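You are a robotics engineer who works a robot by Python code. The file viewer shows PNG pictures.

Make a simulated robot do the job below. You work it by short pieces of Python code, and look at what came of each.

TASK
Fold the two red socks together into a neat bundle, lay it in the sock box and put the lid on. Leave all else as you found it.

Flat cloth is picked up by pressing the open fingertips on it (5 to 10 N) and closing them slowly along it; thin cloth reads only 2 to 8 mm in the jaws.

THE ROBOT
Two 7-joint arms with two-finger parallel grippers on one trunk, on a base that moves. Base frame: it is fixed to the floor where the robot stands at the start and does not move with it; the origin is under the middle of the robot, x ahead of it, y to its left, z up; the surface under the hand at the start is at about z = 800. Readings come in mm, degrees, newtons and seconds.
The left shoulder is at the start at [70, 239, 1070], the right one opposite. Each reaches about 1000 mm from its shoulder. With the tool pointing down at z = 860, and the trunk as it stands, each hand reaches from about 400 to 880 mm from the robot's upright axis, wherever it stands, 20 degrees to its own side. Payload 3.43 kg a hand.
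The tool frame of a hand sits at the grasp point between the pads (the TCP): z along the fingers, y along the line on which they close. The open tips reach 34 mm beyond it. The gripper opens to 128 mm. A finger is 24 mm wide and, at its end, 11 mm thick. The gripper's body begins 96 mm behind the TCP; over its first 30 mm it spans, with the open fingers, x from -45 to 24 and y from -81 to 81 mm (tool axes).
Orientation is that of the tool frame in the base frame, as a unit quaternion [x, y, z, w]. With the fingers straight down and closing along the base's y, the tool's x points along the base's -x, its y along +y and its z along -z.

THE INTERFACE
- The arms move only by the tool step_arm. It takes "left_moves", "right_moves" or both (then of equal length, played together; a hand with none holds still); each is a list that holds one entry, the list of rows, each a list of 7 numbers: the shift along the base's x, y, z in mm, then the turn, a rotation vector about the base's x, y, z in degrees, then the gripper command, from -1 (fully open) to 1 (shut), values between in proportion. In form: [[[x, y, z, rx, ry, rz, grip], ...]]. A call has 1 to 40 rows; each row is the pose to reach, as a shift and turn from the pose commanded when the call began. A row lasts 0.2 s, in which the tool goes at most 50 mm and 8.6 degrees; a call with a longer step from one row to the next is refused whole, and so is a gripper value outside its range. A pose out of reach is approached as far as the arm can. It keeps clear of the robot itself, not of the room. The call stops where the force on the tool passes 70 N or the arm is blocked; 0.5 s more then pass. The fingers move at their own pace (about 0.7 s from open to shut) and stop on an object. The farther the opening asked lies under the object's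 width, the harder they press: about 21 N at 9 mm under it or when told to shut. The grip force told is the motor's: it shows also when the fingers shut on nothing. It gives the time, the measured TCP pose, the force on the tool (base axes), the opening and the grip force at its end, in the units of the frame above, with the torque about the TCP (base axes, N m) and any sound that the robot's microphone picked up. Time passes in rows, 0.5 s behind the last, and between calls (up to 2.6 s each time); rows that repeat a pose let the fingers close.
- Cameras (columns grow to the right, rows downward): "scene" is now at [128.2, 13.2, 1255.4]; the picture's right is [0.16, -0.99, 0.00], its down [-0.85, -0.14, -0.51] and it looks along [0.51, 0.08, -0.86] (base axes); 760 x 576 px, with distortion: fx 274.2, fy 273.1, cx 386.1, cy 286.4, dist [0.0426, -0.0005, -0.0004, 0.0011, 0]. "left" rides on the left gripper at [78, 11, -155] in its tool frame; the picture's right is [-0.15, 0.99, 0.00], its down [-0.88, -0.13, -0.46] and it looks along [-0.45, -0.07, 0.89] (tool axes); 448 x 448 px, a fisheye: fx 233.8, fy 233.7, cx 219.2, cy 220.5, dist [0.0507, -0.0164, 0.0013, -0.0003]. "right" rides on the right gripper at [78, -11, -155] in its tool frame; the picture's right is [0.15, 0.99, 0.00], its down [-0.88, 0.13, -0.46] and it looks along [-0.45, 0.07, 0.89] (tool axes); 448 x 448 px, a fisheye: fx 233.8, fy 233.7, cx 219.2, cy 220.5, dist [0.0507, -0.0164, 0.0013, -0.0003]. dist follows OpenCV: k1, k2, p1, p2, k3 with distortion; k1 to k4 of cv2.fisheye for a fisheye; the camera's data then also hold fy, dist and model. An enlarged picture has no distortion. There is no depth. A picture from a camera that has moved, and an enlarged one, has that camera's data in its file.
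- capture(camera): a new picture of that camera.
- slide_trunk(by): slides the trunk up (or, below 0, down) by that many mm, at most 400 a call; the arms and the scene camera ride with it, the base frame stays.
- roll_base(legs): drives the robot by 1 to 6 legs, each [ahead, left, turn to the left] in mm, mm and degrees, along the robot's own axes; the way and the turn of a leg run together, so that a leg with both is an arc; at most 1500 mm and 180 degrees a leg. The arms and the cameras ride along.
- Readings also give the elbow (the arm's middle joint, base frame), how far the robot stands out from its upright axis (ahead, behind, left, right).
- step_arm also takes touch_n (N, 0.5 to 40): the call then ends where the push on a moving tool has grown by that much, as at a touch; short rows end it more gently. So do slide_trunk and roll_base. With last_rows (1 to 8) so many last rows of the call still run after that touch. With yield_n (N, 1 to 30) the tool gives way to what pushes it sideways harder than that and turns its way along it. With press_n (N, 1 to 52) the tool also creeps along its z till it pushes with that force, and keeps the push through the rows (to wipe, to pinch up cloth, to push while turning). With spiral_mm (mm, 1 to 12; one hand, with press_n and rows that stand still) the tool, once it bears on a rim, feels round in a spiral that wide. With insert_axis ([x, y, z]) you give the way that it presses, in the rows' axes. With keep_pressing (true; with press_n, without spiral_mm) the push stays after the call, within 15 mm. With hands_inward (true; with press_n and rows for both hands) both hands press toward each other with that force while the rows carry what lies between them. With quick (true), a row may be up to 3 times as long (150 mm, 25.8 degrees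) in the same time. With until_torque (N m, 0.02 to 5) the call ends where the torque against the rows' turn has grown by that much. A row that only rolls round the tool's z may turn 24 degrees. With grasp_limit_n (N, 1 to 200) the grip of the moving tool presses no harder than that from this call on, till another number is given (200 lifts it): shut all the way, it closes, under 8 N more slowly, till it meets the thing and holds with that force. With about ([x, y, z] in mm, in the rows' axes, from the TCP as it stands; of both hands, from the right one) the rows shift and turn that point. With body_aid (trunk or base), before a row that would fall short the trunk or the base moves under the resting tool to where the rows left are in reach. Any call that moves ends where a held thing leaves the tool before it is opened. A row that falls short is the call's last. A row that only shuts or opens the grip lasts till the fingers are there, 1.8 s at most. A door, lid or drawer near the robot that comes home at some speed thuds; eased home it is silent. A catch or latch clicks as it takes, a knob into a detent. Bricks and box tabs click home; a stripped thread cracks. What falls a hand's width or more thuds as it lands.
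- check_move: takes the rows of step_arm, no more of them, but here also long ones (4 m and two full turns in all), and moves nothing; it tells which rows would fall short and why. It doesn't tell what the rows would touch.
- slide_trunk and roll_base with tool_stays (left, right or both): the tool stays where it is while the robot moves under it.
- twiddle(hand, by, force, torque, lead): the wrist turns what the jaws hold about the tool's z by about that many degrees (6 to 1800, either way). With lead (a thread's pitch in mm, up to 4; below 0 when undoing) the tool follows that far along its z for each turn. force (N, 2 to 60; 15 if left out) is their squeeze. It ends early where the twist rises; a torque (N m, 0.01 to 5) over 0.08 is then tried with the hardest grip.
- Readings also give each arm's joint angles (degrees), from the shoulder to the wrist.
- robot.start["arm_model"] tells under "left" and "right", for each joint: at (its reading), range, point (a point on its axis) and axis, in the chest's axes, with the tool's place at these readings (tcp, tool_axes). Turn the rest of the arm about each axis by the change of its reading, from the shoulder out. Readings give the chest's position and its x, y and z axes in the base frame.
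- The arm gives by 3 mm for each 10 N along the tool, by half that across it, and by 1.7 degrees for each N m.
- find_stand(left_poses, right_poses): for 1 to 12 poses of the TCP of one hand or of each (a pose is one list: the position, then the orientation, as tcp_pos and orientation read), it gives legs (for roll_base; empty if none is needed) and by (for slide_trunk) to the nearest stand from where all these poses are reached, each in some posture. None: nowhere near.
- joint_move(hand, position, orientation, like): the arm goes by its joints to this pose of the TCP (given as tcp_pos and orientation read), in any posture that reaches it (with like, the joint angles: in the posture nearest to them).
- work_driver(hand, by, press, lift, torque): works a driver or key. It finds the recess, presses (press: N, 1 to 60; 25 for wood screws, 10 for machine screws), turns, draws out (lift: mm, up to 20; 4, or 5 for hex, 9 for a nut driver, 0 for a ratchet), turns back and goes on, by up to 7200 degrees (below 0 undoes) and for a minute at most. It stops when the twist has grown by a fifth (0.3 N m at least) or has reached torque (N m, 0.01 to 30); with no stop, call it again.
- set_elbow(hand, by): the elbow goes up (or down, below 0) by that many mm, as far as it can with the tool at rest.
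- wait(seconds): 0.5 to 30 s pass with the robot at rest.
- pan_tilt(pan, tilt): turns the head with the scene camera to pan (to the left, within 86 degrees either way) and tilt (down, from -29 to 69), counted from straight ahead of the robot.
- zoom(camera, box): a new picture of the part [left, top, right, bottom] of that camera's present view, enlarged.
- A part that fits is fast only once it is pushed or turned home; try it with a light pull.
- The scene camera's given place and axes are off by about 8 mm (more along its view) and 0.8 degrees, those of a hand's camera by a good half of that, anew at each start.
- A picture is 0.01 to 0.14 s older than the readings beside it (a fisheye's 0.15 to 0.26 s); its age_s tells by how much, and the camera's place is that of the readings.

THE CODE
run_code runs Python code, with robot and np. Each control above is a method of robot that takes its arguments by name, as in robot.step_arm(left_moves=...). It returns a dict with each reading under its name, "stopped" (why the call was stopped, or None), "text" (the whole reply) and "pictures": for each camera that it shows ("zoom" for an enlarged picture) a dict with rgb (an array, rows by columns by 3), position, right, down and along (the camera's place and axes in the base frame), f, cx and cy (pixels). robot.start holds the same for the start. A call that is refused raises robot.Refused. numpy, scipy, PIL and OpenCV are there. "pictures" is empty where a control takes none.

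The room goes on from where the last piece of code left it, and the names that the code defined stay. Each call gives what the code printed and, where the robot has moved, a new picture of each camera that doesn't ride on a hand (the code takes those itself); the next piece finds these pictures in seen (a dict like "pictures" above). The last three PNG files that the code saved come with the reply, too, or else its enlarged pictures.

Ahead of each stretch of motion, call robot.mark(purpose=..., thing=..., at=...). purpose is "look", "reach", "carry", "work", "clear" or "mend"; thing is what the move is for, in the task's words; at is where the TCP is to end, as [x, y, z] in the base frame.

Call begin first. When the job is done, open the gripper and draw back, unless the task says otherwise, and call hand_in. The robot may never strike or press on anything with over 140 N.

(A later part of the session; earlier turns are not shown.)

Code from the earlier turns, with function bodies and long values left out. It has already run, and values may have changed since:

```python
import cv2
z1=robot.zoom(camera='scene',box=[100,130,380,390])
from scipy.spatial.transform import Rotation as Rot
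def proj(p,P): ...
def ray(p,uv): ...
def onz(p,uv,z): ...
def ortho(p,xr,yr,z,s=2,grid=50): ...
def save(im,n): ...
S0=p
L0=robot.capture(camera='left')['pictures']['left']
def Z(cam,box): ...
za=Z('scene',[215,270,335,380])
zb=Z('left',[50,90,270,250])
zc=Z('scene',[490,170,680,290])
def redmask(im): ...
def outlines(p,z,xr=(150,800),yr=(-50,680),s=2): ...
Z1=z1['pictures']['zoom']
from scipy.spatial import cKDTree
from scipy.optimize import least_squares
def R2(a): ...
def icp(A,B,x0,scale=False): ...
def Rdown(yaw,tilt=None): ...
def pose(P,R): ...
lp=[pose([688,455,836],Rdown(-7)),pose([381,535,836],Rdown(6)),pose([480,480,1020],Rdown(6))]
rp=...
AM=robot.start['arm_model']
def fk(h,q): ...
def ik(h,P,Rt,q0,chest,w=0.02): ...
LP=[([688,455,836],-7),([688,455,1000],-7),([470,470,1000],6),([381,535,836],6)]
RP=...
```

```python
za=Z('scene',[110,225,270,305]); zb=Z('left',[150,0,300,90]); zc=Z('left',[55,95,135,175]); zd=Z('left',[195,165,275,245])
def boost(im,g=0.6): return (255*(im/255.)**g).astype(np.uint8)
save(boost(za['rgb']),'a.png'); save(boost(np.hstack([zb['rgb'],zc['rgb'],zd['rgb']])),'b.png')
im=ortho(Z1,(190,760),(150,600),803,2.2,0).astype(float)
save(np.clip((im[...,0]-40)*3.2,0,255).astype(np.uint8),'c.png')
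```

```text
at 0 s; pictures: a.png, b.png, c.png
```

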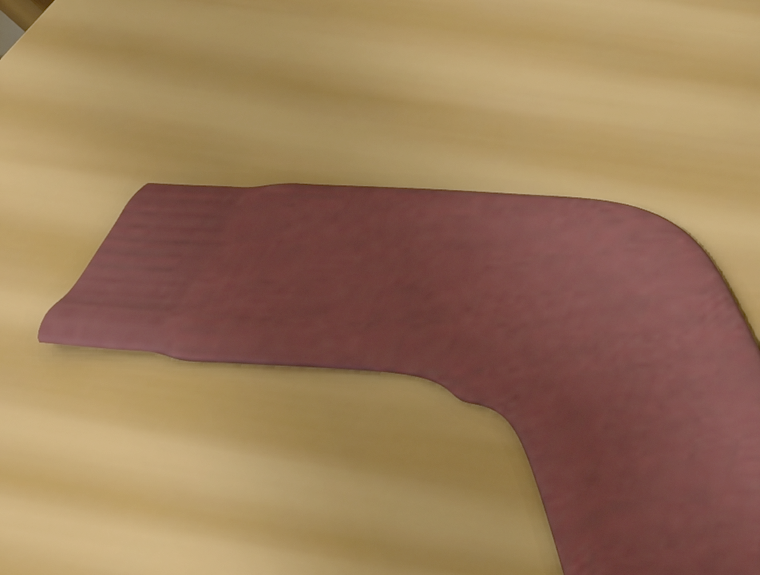

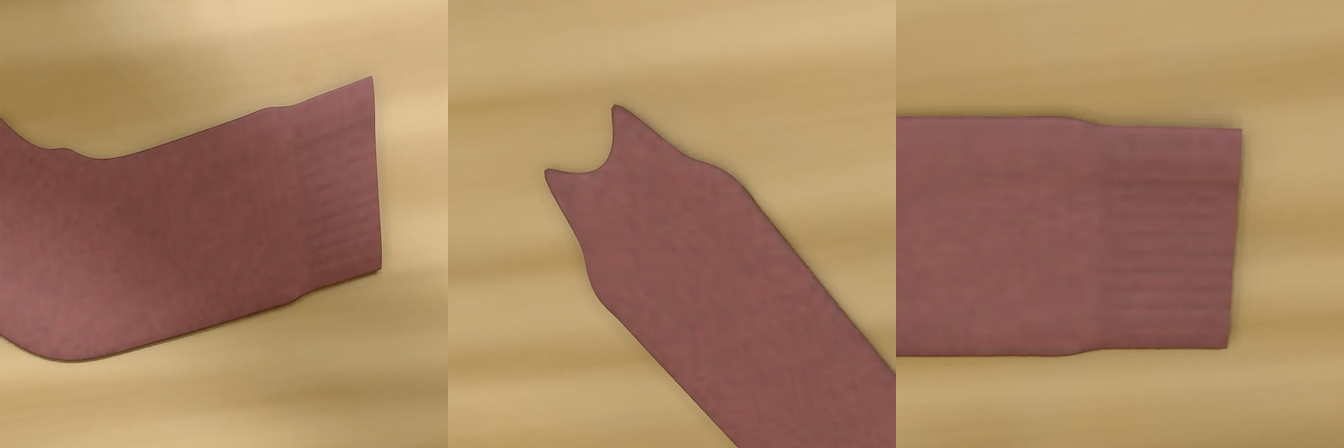

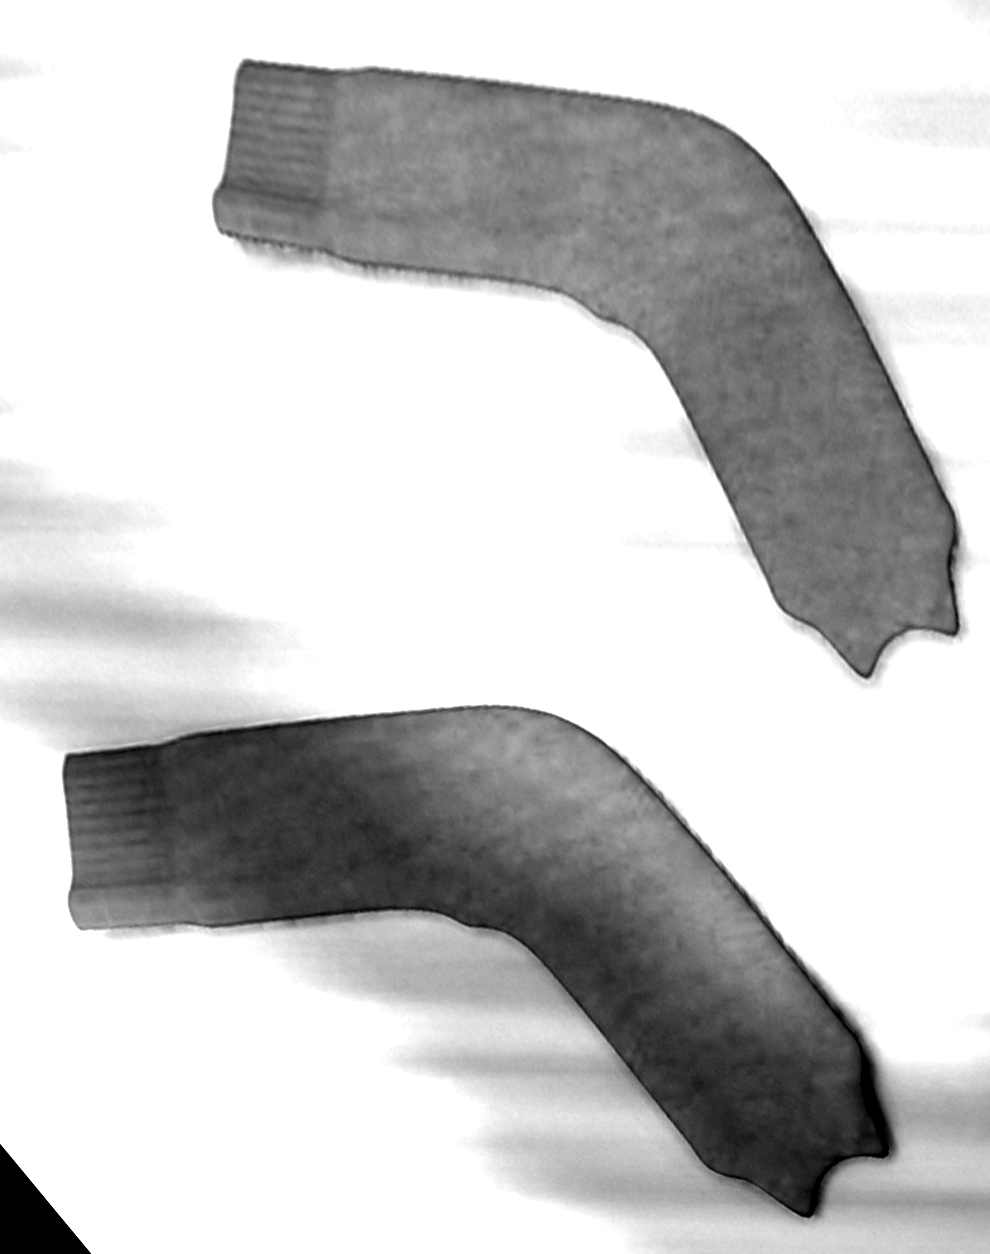

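```python
def show(r,hands=('left','right')):
    print('t',r['time_s'],'stopped',r['stopped'])
    for h in hands:
        print(' ',h,np.round(r[h+'_tcp_pos'],1),np.round(r[h+'_orientation'],3),'F',r[h+'_ft_force'],'w',r[h+'_grip_width'],'gf',r[h+'_grip_force'],'q',np.round(r[h+'_joint angles']),'el',np.round(r[h+'_elbow']))
robot.mark(purpose='reach',thing='red socks',at=[490,634,1149])
r=robot.slide_trunk(by=110); show(r)
r=robot.roll_base(legs=[[-100,200,0]]); print(r['text'])
last=r
```

```text
t 1.9 stopped None
  left [ 591.2  434.9 1146.1] [ 0.     1.     0.    -0.002] F [0.4, -0.7, 0.7] w 128.2 gf 0.0 q [ 102.   57.  -74.   90.   97. -115.   36.] el [ 319.  582. 1238.]
  right [ 701.6 -173.8 1070.7] [ 0.001  1.    -0.003 -0.001] F [0.6, -0.3, 0.1] w 128.1 gf 0.1 q [  87.   24.  -62.   76.   80. -116.   50.] el [ 473. -386. 1170.]
time_s: 4.1
left_tcp_pos: [492.4, 639.3, 1146.5]
left_orientation: [0.001, 1.0, -0.001, -0.001]
left_ft_force: [-0.5, -1.0, -0.6]
left_moment: [-0.04, 0.02, 0.01]
left_grip_width: 128.2
left_grip_force: 0.0
left_joint angles: [101.8, 57.4, -74.3, 90.4, 97.2, -115.3, 35.6]
left_elbow: [224.2, 787.9, 1240.2]
right_tcp_pos: [600.2, 31.7, 1073.0]
right_orientation: [0.002, 1.0, -0.003, 0.0]
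right_ft_force: [-0.3, 0.2, -0.4]
right_moment: [-0.02, 0.01, 0.0]
right_grip_width: 128.1
right_grip_force: 0.0
right_joint angles: [86.9, 23.8, -61.6, 76.6, 80.0, -115.5, 49.7]
right_elbow: [372.6, -181.1, 1171.7]
trunk travel left (down, up): [-657.0, 283.0]
robot x, y, heading: [-100.0, 203.1, -0.2]
stands out: [759.0, 299.0, 664.0, 471.0]
chest position: [-94.4, 207.7, 1177.9]
chest axes: [[1.0, -0.003, -0.004], [0.003, 1.0, -0.002], [0.004, 0.002, 1.0]]
head pan, tilt: [9.4, 58.8]
at 4 s; pictures: scene
```

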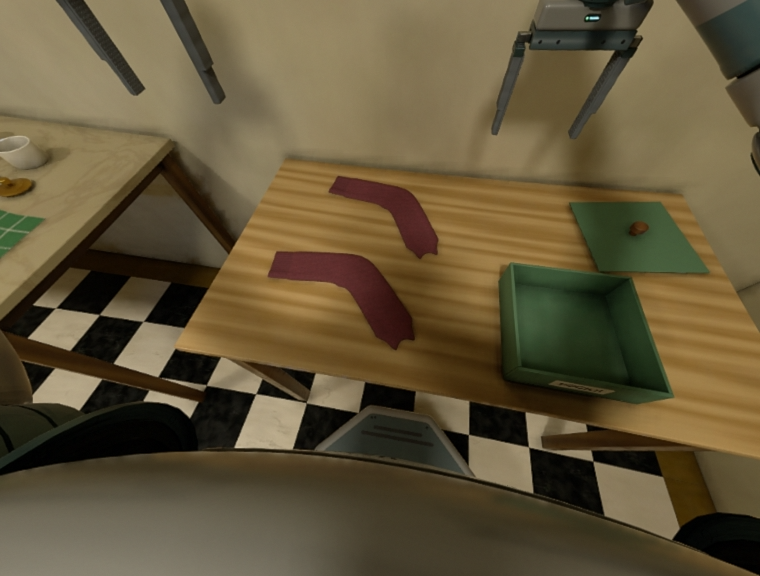

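```python
S1=seen['scene']; print({k:v for k,v in S1.items() if k!='rgb'})
Z2=Z('scene',[255,165,455,360]); Zb=Z('scene',[490,250,685,410]); Zl=Z('scene',[560,190,720,285])
L1=robot.capture(camera='left')['pictures']['left'];R1=robot.capture(camera='right')['pictures']['right']
for z in (795,800,805,810):
    Oa=sorted(outlines(Z1,z),key=lambda c:-c[:,0].mean()); Ob=sorted(outlines(Z2,z),key=lambda c:-c[:,0].mean())
    print(z,[icp(a,b,[0,0,0,1],True)[0].round(3) for a,b in zip(Oa,Ob)])
save(ortho(Z2,(150,780),(120,640),802,1.6),'o.png');save(Zb['rgb'],'b.png');save(Zl['rgb'],'c.png')
```

```text
{'position': array([  29.3,  219.5, 1362.7]), 'right': array([ 0.1596, -0.9872,  0.0013]), 'down': array([-0.8461, -0.1374, -0.515 ]), 'along': array([ 0.5086,  0.0811, -0.8572]), 'f': 274.2, 'cx': 386.1, 'cy': 286.4, 'fy': 273.1, 'dist': array([ 0.0426, -0.0005, -0.0004,  0.0011,  0.    ]), 'model': 'radial', 'age_s': 0.02}
795 [array([ 3.711, -9.372,  0.012,  0.998]), array([ 4.72 , -8.131, -0.145,  0.994])]
800 [array([ 3.886, -6.679,  0.058,  1.   ]), array([ 4.247, -5.43 , -0.127,  0.996])]
805 [array([ 4.006, -4.236,  0.037,  1.002]), array([ 3.76 , -2.801, -0.113,  0.999])]
810 [array([ 4.064e+00, -1.805e+00, -4.000e-03,  1.004e+00]), array([ 3.335, -0.167, -0.168,  1.   ])]
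at 4 s; pictures: o.png, b.png, c.png
```

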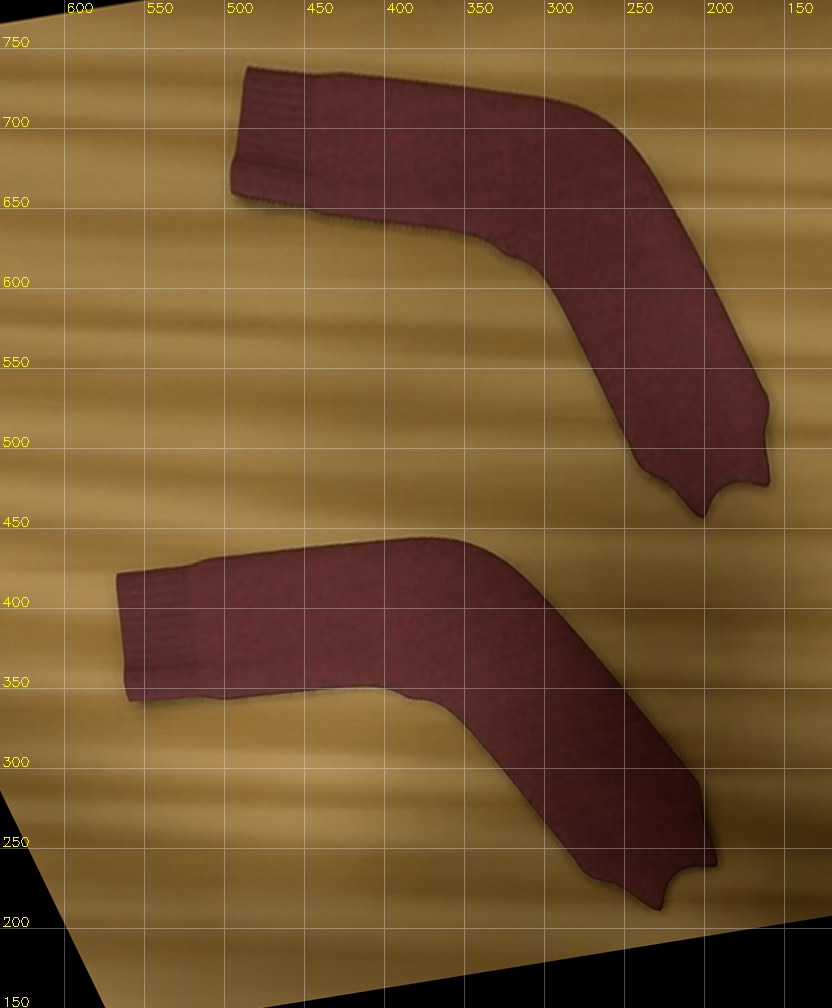

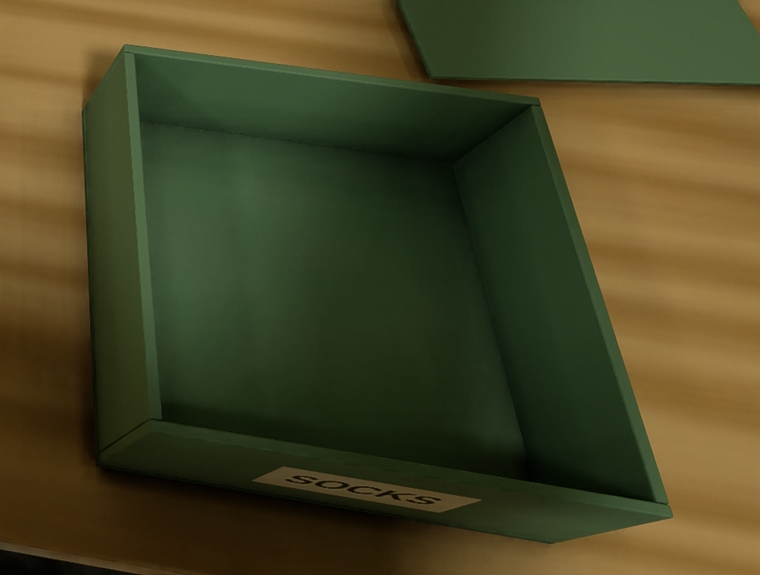

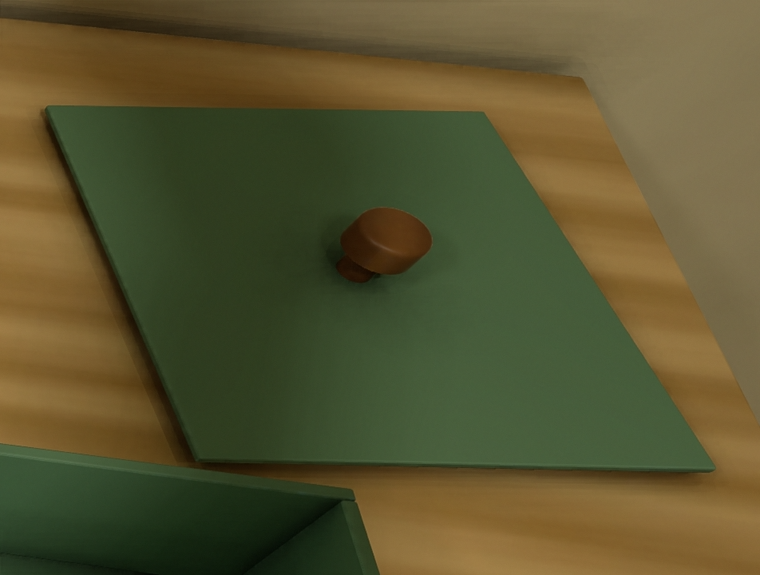

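```python
from scipy.spatial.transform import Slerp
from scipy.interpolate import PchipInterpolator
G={'left':-1.0,'right':-1.0}
def gw(w): return float(np.clip(1-w/64.,-1,1))
def cur(h): return np.array(last[h+'_tcp_pos'],float),Rot.from_quat(last[h+'_orientation'])
def rows_from(h,poses,base=None):
    P0,R0_=base or cur(h)
    return [[*map(float,np.array(P)-P0),*map(float,(R*R0_.inv()).as_rotvec(degrees=True)),float(g)] for P,R,g in poses]
def spline(h,wps,n,ease=True,base=None):
    # wps: (t in 0..1, P, R, grip)
    P0,R0_=base or cur(h)
    ts=[0]+[w[0] for w in wps]
    Ps=PchipInterpolator(ts,np.array([P0]+[w[1] for w in wps],float)); Rs=Slerp(ts,Rot.concatenate([R0_]+[w[2] for w in wps]))
    gs=[G[h]]+[w[3] for w in wps]
    u=np.arange(1,n+1)/n
    if ease: u=0.5*u+0.5*(u*u*(3-2*u))
    u=np.clip(u,0,1)
    return [(Ps(t),Rs(t),np.interp(t,ts,gs)) for t in u]
def steps(rows):
    a=np.vstack([np.zeros(7),rows]);R=Rot.from_rotvec(a[:,3:6],degrees=True)
    return np.linalg.norm(np.diff(a[:,:3],axis=0),axis=1).max().round(1),np.degrees((R[1:]*R[:-1].inv()).magnitude()).max().round(1)
def go(left=None,right=None,check=False,raw=False,**kw):
    global last
    a={}
    for h,ps in (('left',left),('right',right)):
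        if ps is not None:
            a[h+'_moves']=[ps if raw else rows_from(h,ps)]
            if check: print(h,steps(a[h+'_moves'][0]))
    if check:
        print(robot.check_move(**a)['text']);return
    r=robot.step_arm(**a,**kw); last=r
    for h in G:
        if h+'_moves' in a: G[h]=a[h+'_moves'][0][-1][6]
    show(r,[h for h in G if h+'_moves' in a])
    for l in r['text'].split('\n'):
        if any(k in l.lower() for k in ('sound','short','heard','mean','press','touch')): print('  >',l)
    return r
def cap(c): return robot.capture(camera=c)['pictures'][c]
Lp=spline('left',[(1,[692,454,900],Rdown(-6.6),gw(46))],10)
Rp=spline('right',[(1,[511,203,900],Rdown(-63.5),gw(46))],10)
go(Lp,Rp,check=True)
```

```text
left (np.float64(45.6), np.float64(0.8))
right (np.float64(32.2), np.float64(7.8))
every row is in reach
at 4 s; pictures: scene
```

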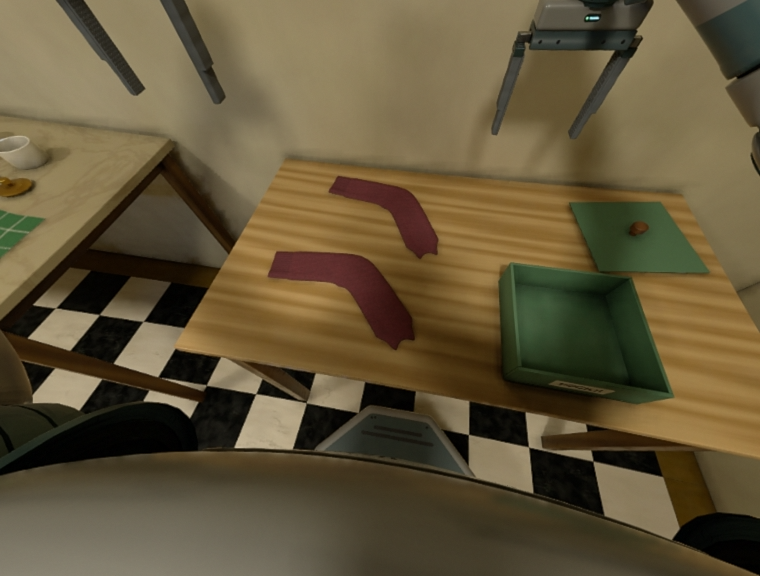

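```python
robot.mark(purpose='reach',thing='far red sock (cuff and toe)',at=[692,454,836])
r=go(Lp,Rp)
L2=cap('left');R2_=cap('right')
save(cv2.resize(np.hstack([L2['rgb'],R2_['rgb']]),None,fx=1.7,fy=1.7,interpolation=cv2.INTER_CUBIC),'h.png')
save(np.hstack([ortho(L2,(560,780),(330,560),803,3),ortho(R2_,(400,620),(100,330),803,3)]),'o.png')
```

```text
t 7.4 stopped None
  left [695.3 453.7 901.1] [0.058 0.998 0.    0.001] F [0.2, -0.7, 0.7] w 46.7 gf 0.1 q [ 86.  24. -88.  52.  86. -88.  22.] el [ 377.  586. 1154.]
  right [510.8 203.5 898.9] [0.526 0.85  0.    0.   ] F [0.5, -1.4, 0.3] w 46.4 gf 0.1 q [ 80.  15. -83.  91.  80. -94. 139.] el [ 386. -116. 1115.]
at 7 s; pictures: scene, h.png, o.png
```

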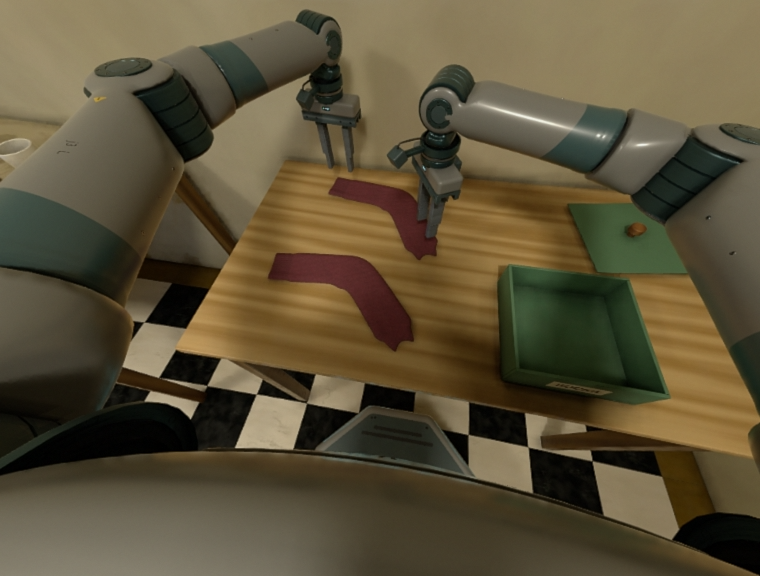

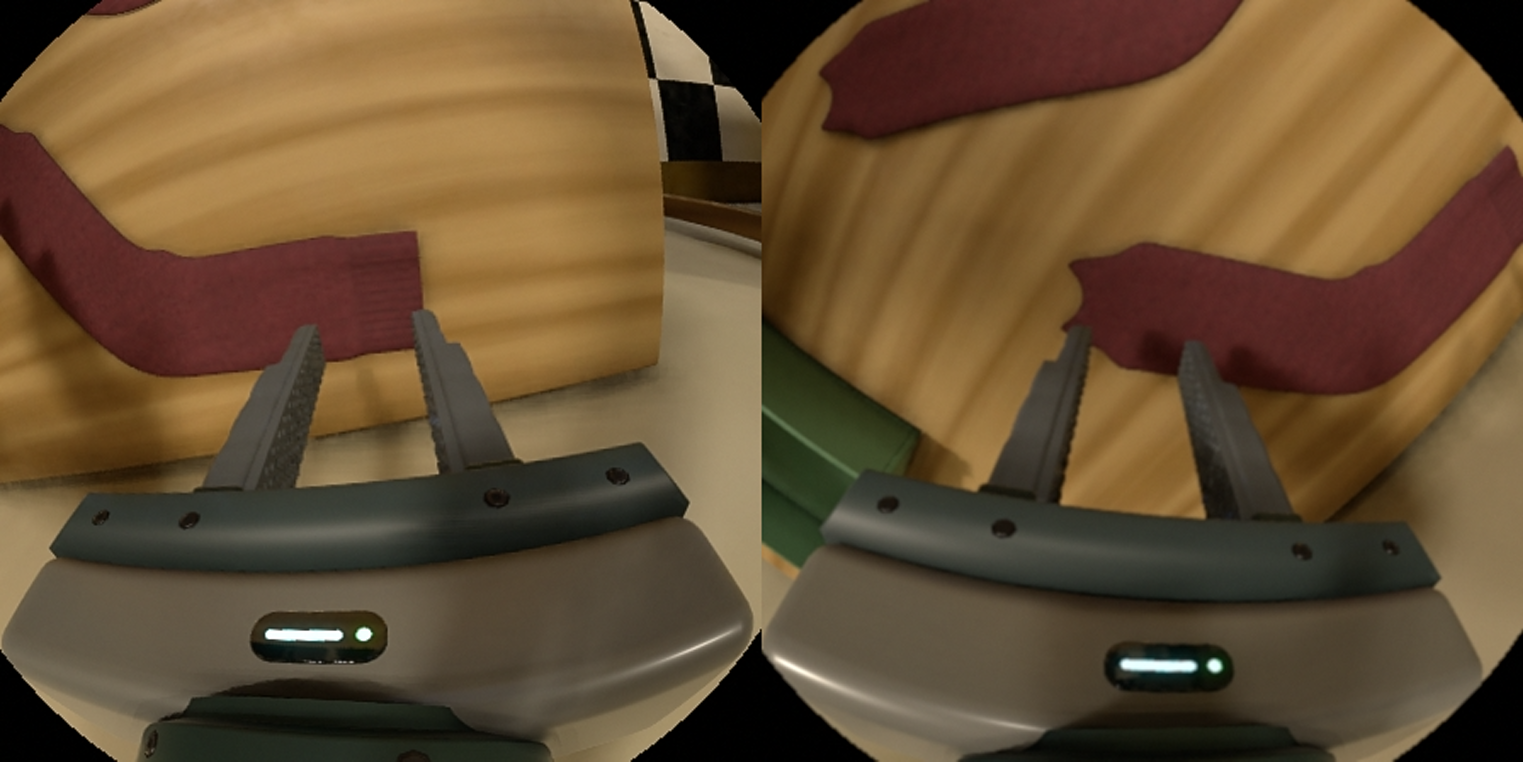

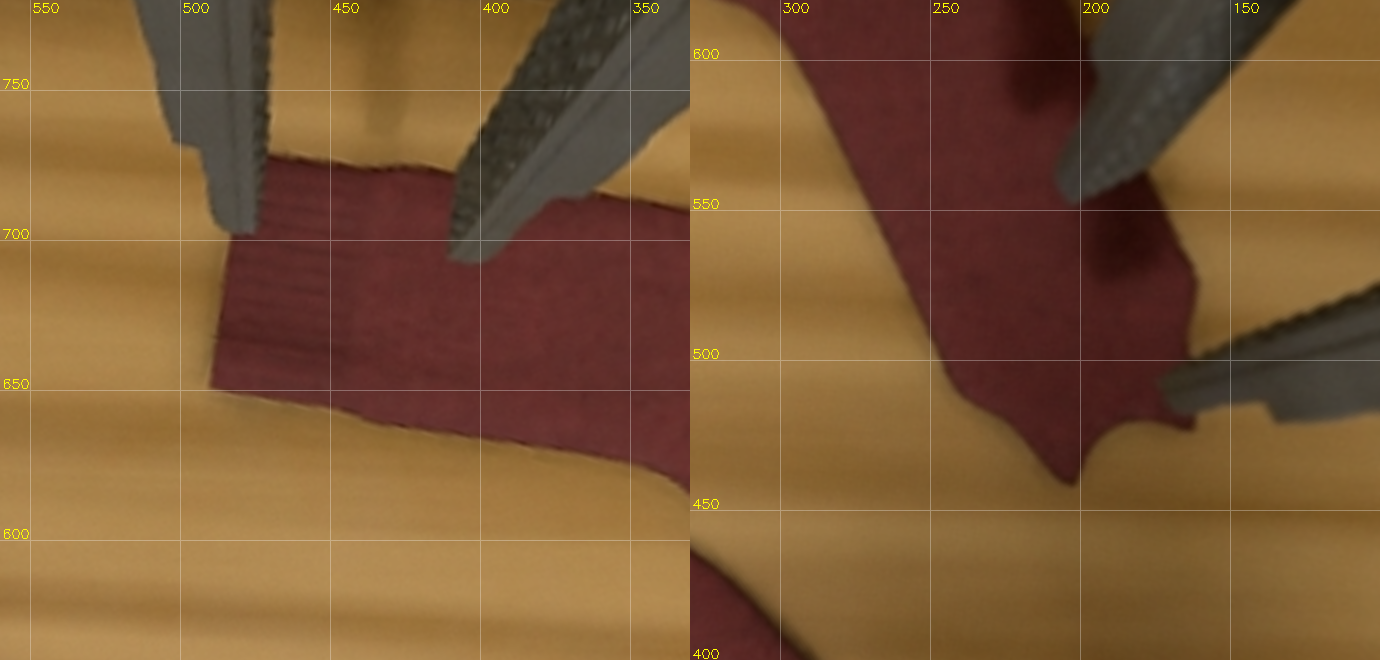

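```python
def tips(h,r=None):
    r=r or last
    P=np.array(r[h+'_tcp_pos']);R=Rot.from_quat(r[h+'_orientation']);w=r[h+'_grip_width']/2
    return np.array([P+R.apply([x,s*(w+d),34]) for s in (-1,1) for x,d in ((12,0),(12,11),(-12,11),(-12,0))])
def drawtips(p,hs,k=1.7):
    im=cv2.resize(boost(p['rgb'],.7),None,fx=k,fy=k,interpolation=cv2.INTER_CUBIC)
    for h in hs:
        uv=(proj(p,tips(h))+.5)*k-.5
        for i in (0,4): cv2.polylines(im,[np.round(uv[i:i+4]*8).astype(np.int32)],True,(0,255,0),1,cv2.LINE_AA,3)
    return im
ZL2=Z('left',[165,150,285,270]);ZR2=Z('right',[165,150,285,270])
save(np.hstack([drawtips(ZL2,['left']),drawtips(ZR2,['right'])]),'h.png')
Zs1=Z('scene',[305,135,375,190]);Zs2=Z('scene',[395,195,465,250])
save(np.hstack([drawtips(Zs1,['left'],1),drawtips(Zs2,['right'],1)]),'a.png')
Z3=Z('scene',[255,165,455,360])
save(ortho(Z3,(150,780),(120,640),802,1.6),'o.png')
```

```text
at 7 s; pictures: h.png, a.png, o.png
```

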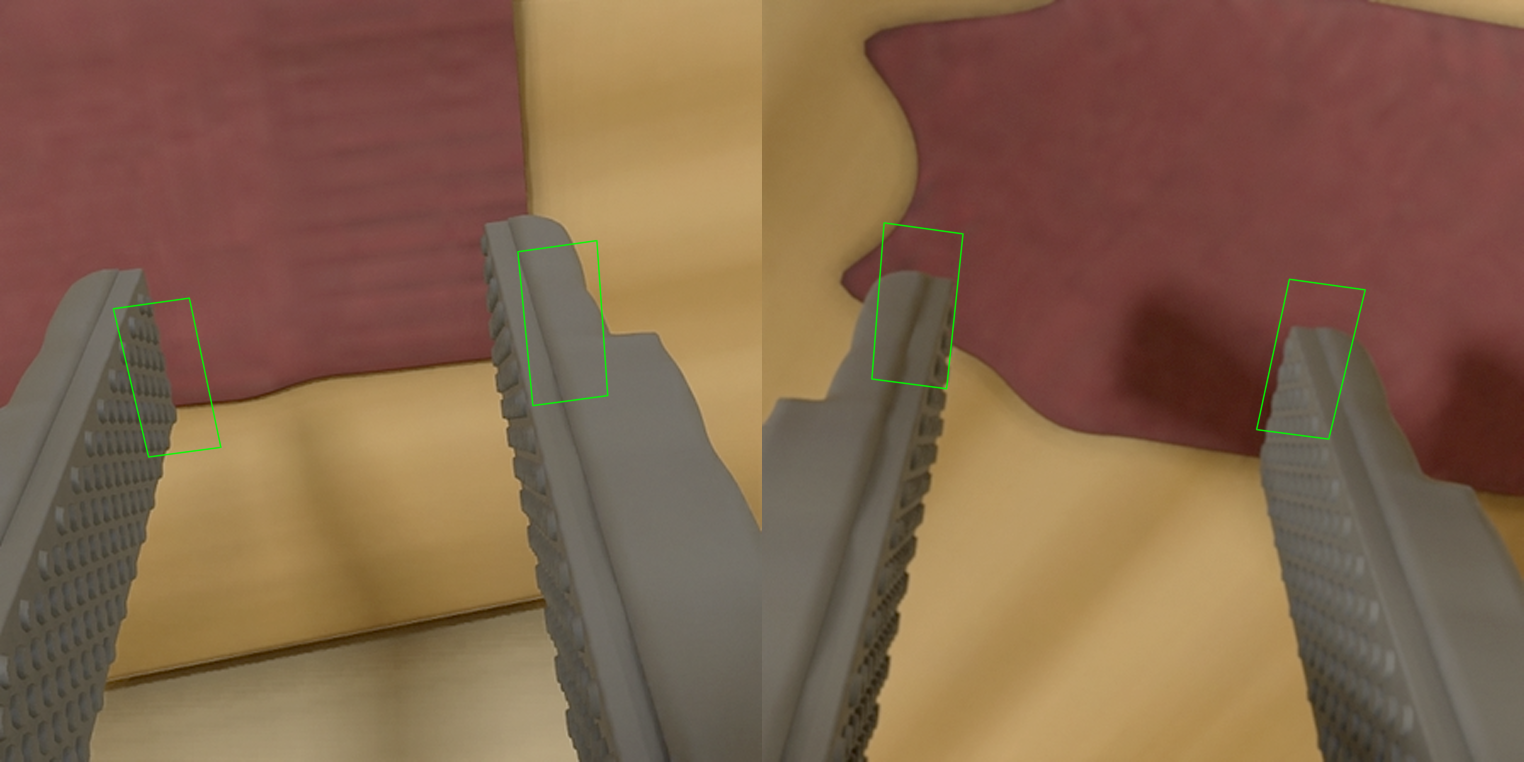

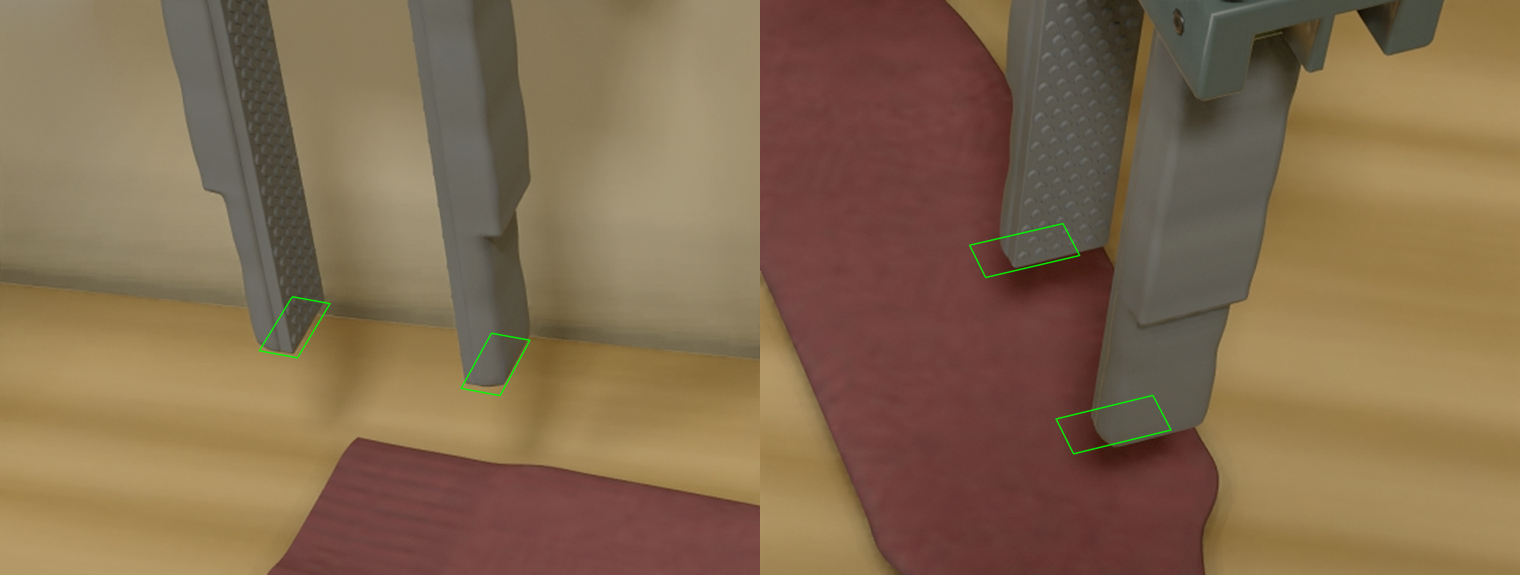

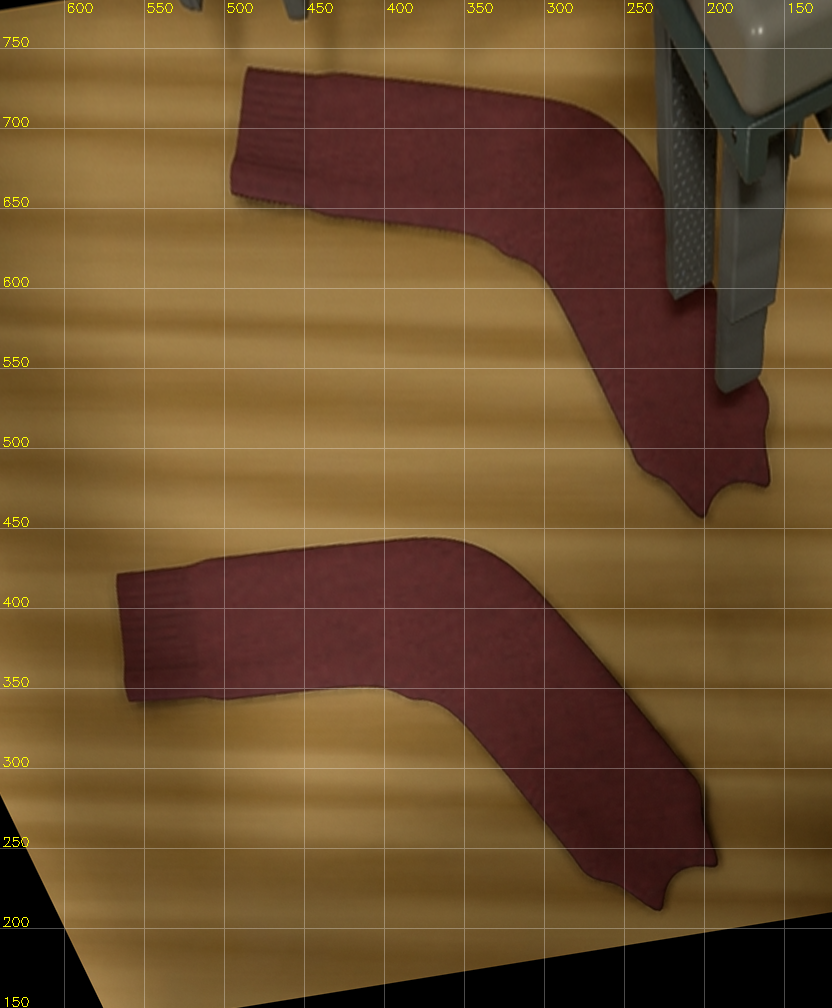

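```python
PLa=np.array([692.,455.]);PRa=np.array([509.5,208.5]);yL=-6.6;yR=-63.5
g46=gw(46)
r=go(spline('left',[(1,[*PLa,856],Rdown(yL),g46)],3),spline('right',[(1,[*PRa,856],Rdown(yR),g46)],3))
r=go([[0,0,0,0,0,0,g46]]*8,[[0,0,0,0,0,0,g46]]*8,raw=True,press_n=7)
print(r['text'])
def hands(n='h.png',box=[125,110,325,310]):
    a=Z('left',box);b=Z('right',box)
    save(cv2.resize(boost(np.hstack([a['rgb'],b['rgb']]),.7),None,fx=1.6,fy=1.6,interpolation=cv2.INTER_CUBIC),n);return a,b
hands();
```

```text
t 9.4 stopped None
  left [689.6 454.1 856.9] [0.058 0.998 0.    0.001] F [-0.2, -0.5, 0.2] w 46.7 gf 0.1 q [ 82.  24. -87.  52.  84. -85.  22.] el [ 372.  584. 1131.]
  right [508.3 207.3 856.6] [0.526 0.85  0.    0.   ] F [-0.9, -0.7, -0.4] w 46.4 gf 0.1 q [ 77.  14. -85.  90.  77. -92. 138.] el [ 384. -111. 1090.]
t 11.3 stopped None
  left [689.2 452.8 836.3] [0.058 0.998 0.001 0.001] F [0.9, 1.2, 5.0] w 46.7 gf 0.1 q [ 80.  23. -87.  51.  84. -83.  21.] el [ 376.  579. 1115.]
  right [508.2 207.5 837.1] [ 0.526  0.85  -0.001  0.001] F [0.5, -1.1, 2.5] w 46.2 gf 0.1 q [ 75.  14. -85.  89.  76. -91. 138.] el [ 382. -106. 1082.]
  > left_mean force: [0.23, 0.24, 0.39]
  > right_mean force: [0.32, 0.08, 0.33]
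time_s: 11.3
left_tcp_pos: [689.2, 452.8, 836.3]
left_orientation: [0.058, 0.998, 0.001, 0.001]
left_ft_force: [0.9, 1.2, 5.0]
left_mean force: [0.23, 0.24, 0.39]
left_moment: [0.06, -0.03, -0.03]
left_grip_width: 46.7
left_grip_force: 0.1
left_joint angles: [80.4, 23.1, -87.2, 50.7, 83.5, -83.4, 21.4]
left_elbow: [375.5, 579.0, 1115.2]
right_tcp_pos: [508.2, 207.5, 837.1]
right_orientation: [0.526, 0.85, -0.001, 0.001]
right_ft_force: [0.5, -1.1, 2.5]
right_mean force: [0.32, 0.08, 0.33]
right_moment: [0.02, -0.06, 0.03]
right_grip_width: 46.2
right_grip_force: 0.1
right_joint angles: [75.4, 14.0, -85.3, 88.9, 75.5, -90.7, 137.6]
right_elbow: [382.1, -106.3, 1081.6]
left joints allow a turn about the tool's z of: [190.0, -150.0]
right joints allow a turn about the tool's z of: [40.0, -310.0]
trunk travel left (down, up): [-663.0, 277.0]
robot x, y, heading: [-99.9, 203.0, -0.2]
stands out: [840.0, 299.0, 451.0, 379.0]
chest position: [-93.1, 206.7, 1182.1]
chest axes: [[1.0, -0.0034, -0.0045], [0.0034, 1.0, -0.0006], [0.0045, 0.0005, 1.0]]
head pan, tilt: [9.3, 58.8]
at 11 s; pictures: scene, h.png
```

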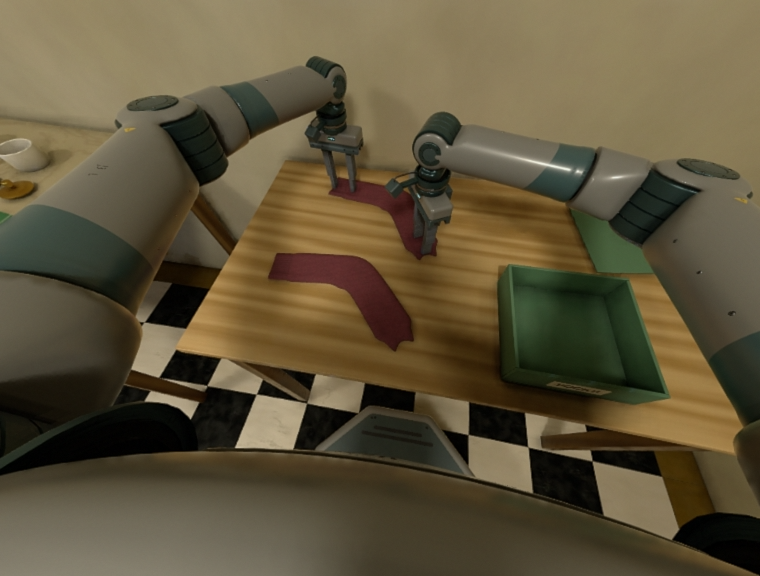

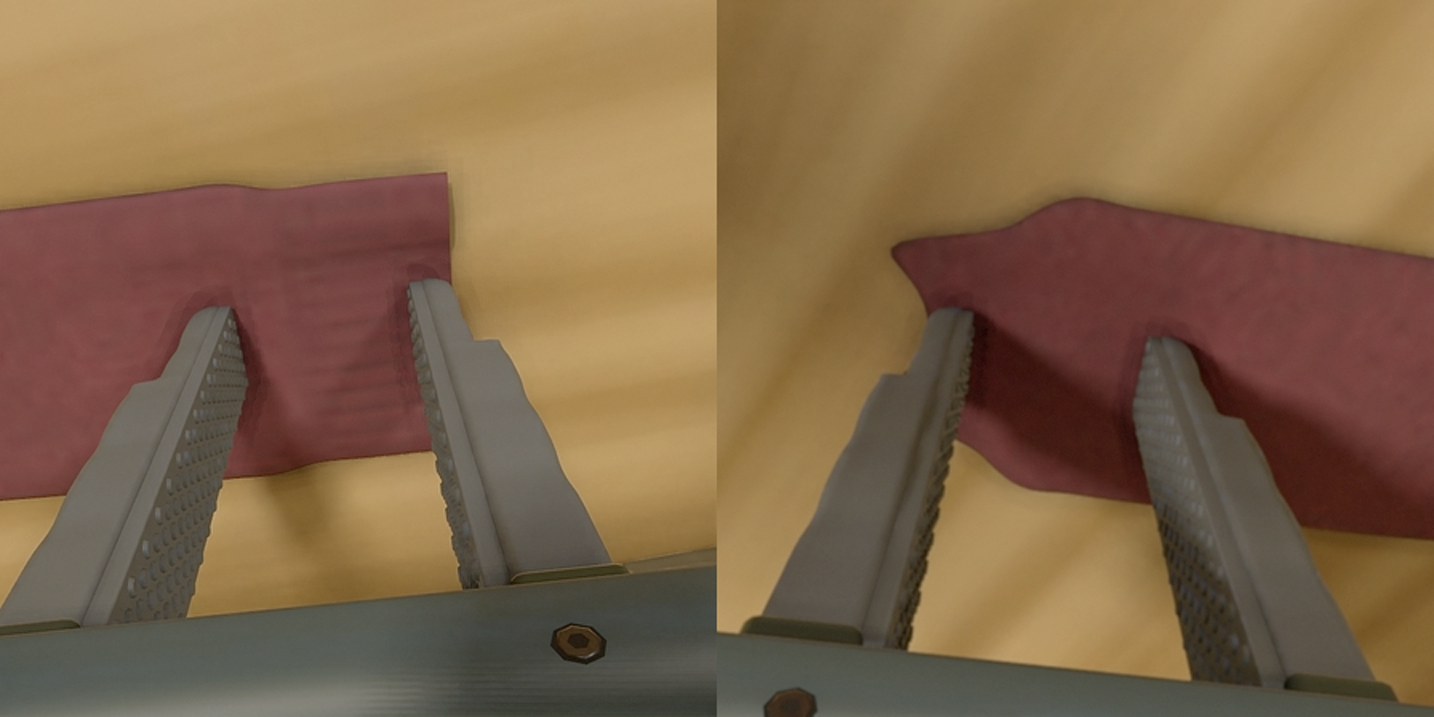

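```python
def pinch_rows(d,w0,n=10,pre=3,post=2,wend=5,frac=.5):
    d=np.array([*d,0.]);rows=[[0,0,0,0,0,0,gw(w0)]]*pre
    for w in np.linspace(w0,0,n+1)[1:]:
        rows.append([*map(float,d*(w0-max(w,wend))*frac),0,0,0,gw(w)])
    return rows+[rows[-1]]*post
dL=R2(yL)@[0,-1];dR=R2(yR)@[0,1];print(dL,dR)
PL0=cur('left')[0];PR0=cur('right')[0]
robot.mark(purpose='work',thing='far red sock (pinch cuff and toe)',at=[687,432,836])
r=go(pinch_rows(dL,46),pinch_rows(dR,46),raw=True,press_n=7)
hands();
```

```text
[-0.11493715 -0.99337277] [0.89493436 0.44619781]
t 19.3 stopped None
  left [688.2 433.7 836. ] [0.057 0.998 0.002 0.001] F [-0.4, 2.2, 6.5] w 6.1 gf 4.7 q [ 80.  22. -87.  51.  83. -84.  23.] el [ 378.  570. 1115.]
  right [526.5 216.7 836. ] [0.526 0.851 0.002 0.002] F [0.3, -0.8, 6.0] w 4.8 gf 2.5 q [ 76.  12. -85.  84.  75. -90. 135.] el [ 382.  -92. 1078.]
  > left_mean force: [-0.08, 2.21, 6.76]
  > right_mean force: [-0.39, -0.77, 7.12]
at 19 s; pictures: scene, h.png
```

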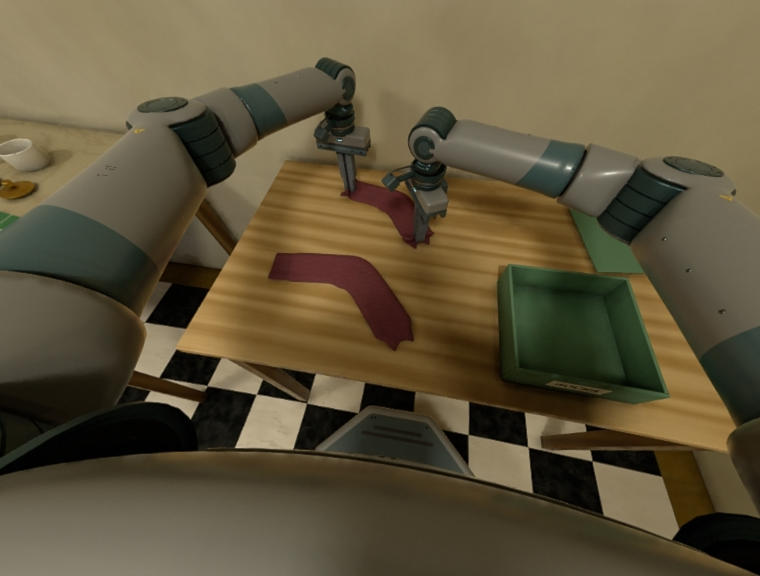

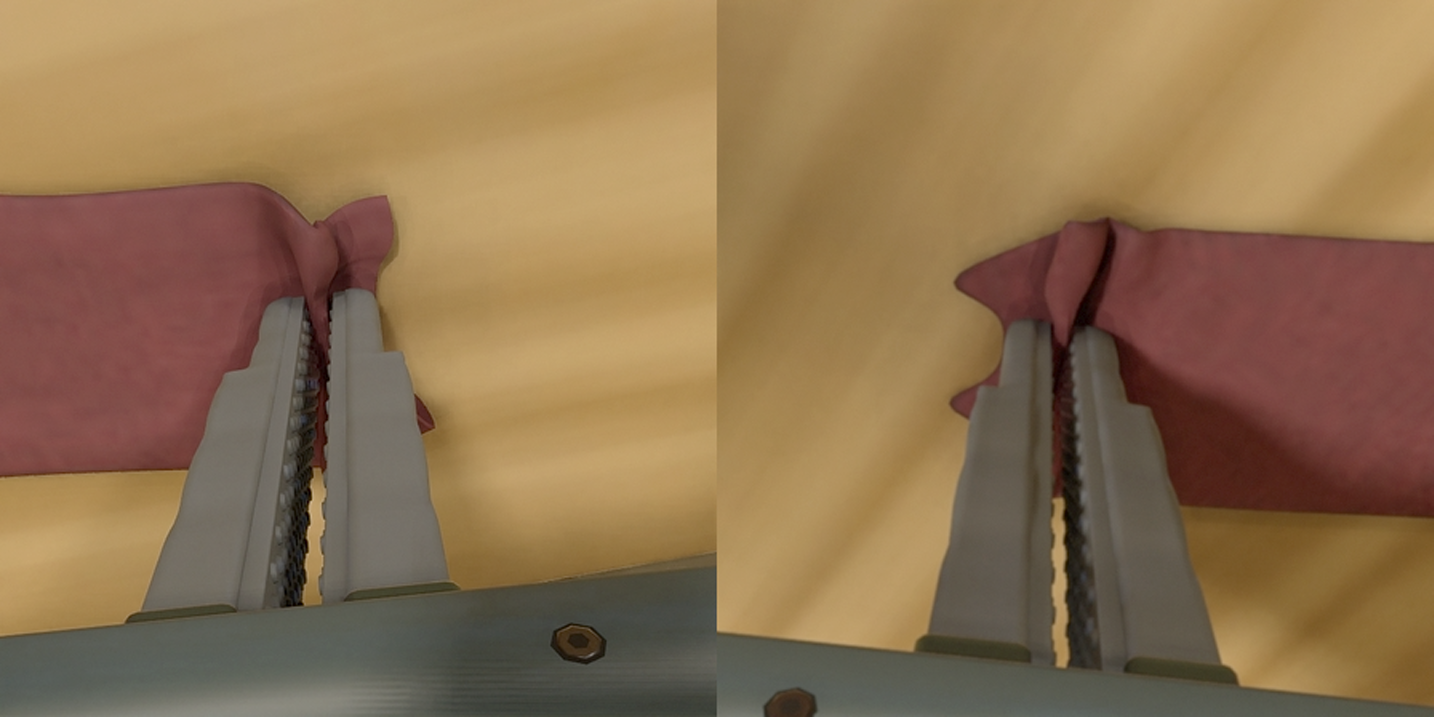

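```python
OA,OB=sorted(outlines(Z2,803),key=lambda c:-c[:,0].mean())
x,e,c=icp(OA,OB,[-275,61,12.9]);print(x,e)
AB=lambda P:(np.array(P)[:2]-c)@R2(x[2]).T+c+x[:2]
dyaw=x[2]
PLc=cur('left')[0];PRc=cur('right')[0]
PLb=AB(PLc-[0,0,0]);PRb=AB(PRc-[-3,6,0])+[-3,6]
ch=(PRb-PLb)/np.linalg.norm(PRb-PLb);nb=np.array([-ch[1],ch[0]]);print(PLb,PRb,nb,((OB-PLb)@nb).max())
na=R2(-dyaw)@nb
def carry(h,Pc,Pb,y):
    return spline(h,[(.15,[*Pc[:2],875],Rdown(y),1),(.5,[*(Pc[:2]*.7+.3*(Pb+nb*105)),955],Rdown(y+dyaw*.35),1),(1,[*(Pb+nb*105),975],Rdown(y+dyaw),1)],14)
Lp=carry('left',PLc,PLb,yL);Rp=carry('right',PRc,PRb,yR)
go(Lp,Rp,check=True)
go(Lp+[([*PLb,840],Rdown(yL+dyaw),1)],Rp+[([*PRb,840],Rdown(yR+dyaw),1)],check=True)
```

```text
[-274.99328463   61.97157481   12.74145673] 0.3744570213666369
[385.26903578 506.67673553] [276.66008502 260.16645947] [ 0.91511727 -0.40318776] 113.57243119336106
left (np.float64(28.6), np.float64(1.5))
right (np.float64(25.3), np.float64(1.5))
every row is in reach
left (np.float64(171.0), np.float64(1.5))
right (np.float64(171.0), np.float64(1.5))
every row is in reach
at 19 s; pictures: scene
```

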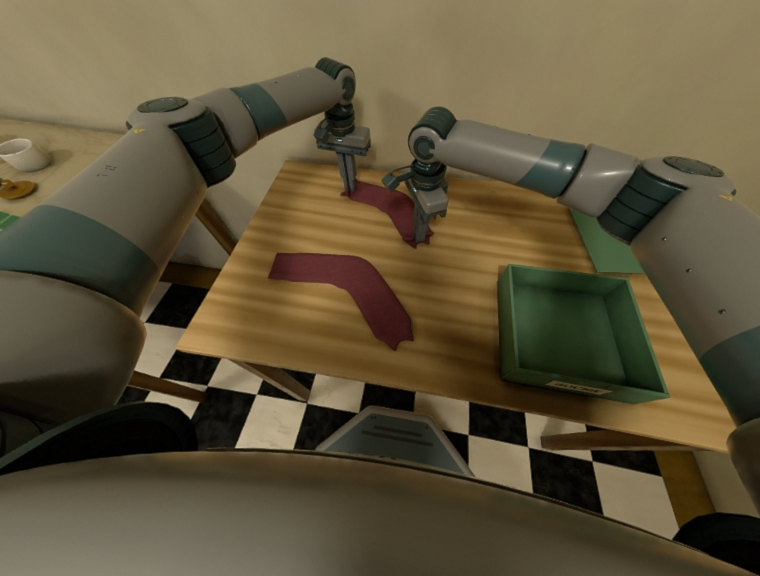

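```python
robot.mark(purpose='carry',thing='far red sock (onto the other sock)',at=[*PLb.round().tolist(),838])
r=go(Lp,Rp)
L3=cap('left');R3=cap('right')
save(cv2.resize(boost(np.hstack([L3['rgb'],R3['rgb']]),.8),None,fx=1.7,fy=1.7,interpolation=cv2.INTER_CUBIC),'h.png')
Z4=Z('scene',[235,175,465,360]);save(boost(Z4['rgb'],.8),'a.png')
```

```text
t 22.7 stopped None
  left [481.4 461.9 970.5] [-0.052  0.999 -0.003  0.   ] F [0.2, -0.5, 0.1] w 3.5 gf 21.1 q [ 87.  48. -81. 108.  90. -96.  67.] el [ 285.  739. 1172.]
  right [374.2 217.1 972.9] [ 0.428  0.904 -0.002 -0.001] F [-0.5, -0.1, 0.0] w 4.6 gf 2.3 q [ 86.  15. -81. 115.  90. -98. 150.] el [ 393. -116. 1161.]
at 23 s; pictures: scene, h.png, a.png
```

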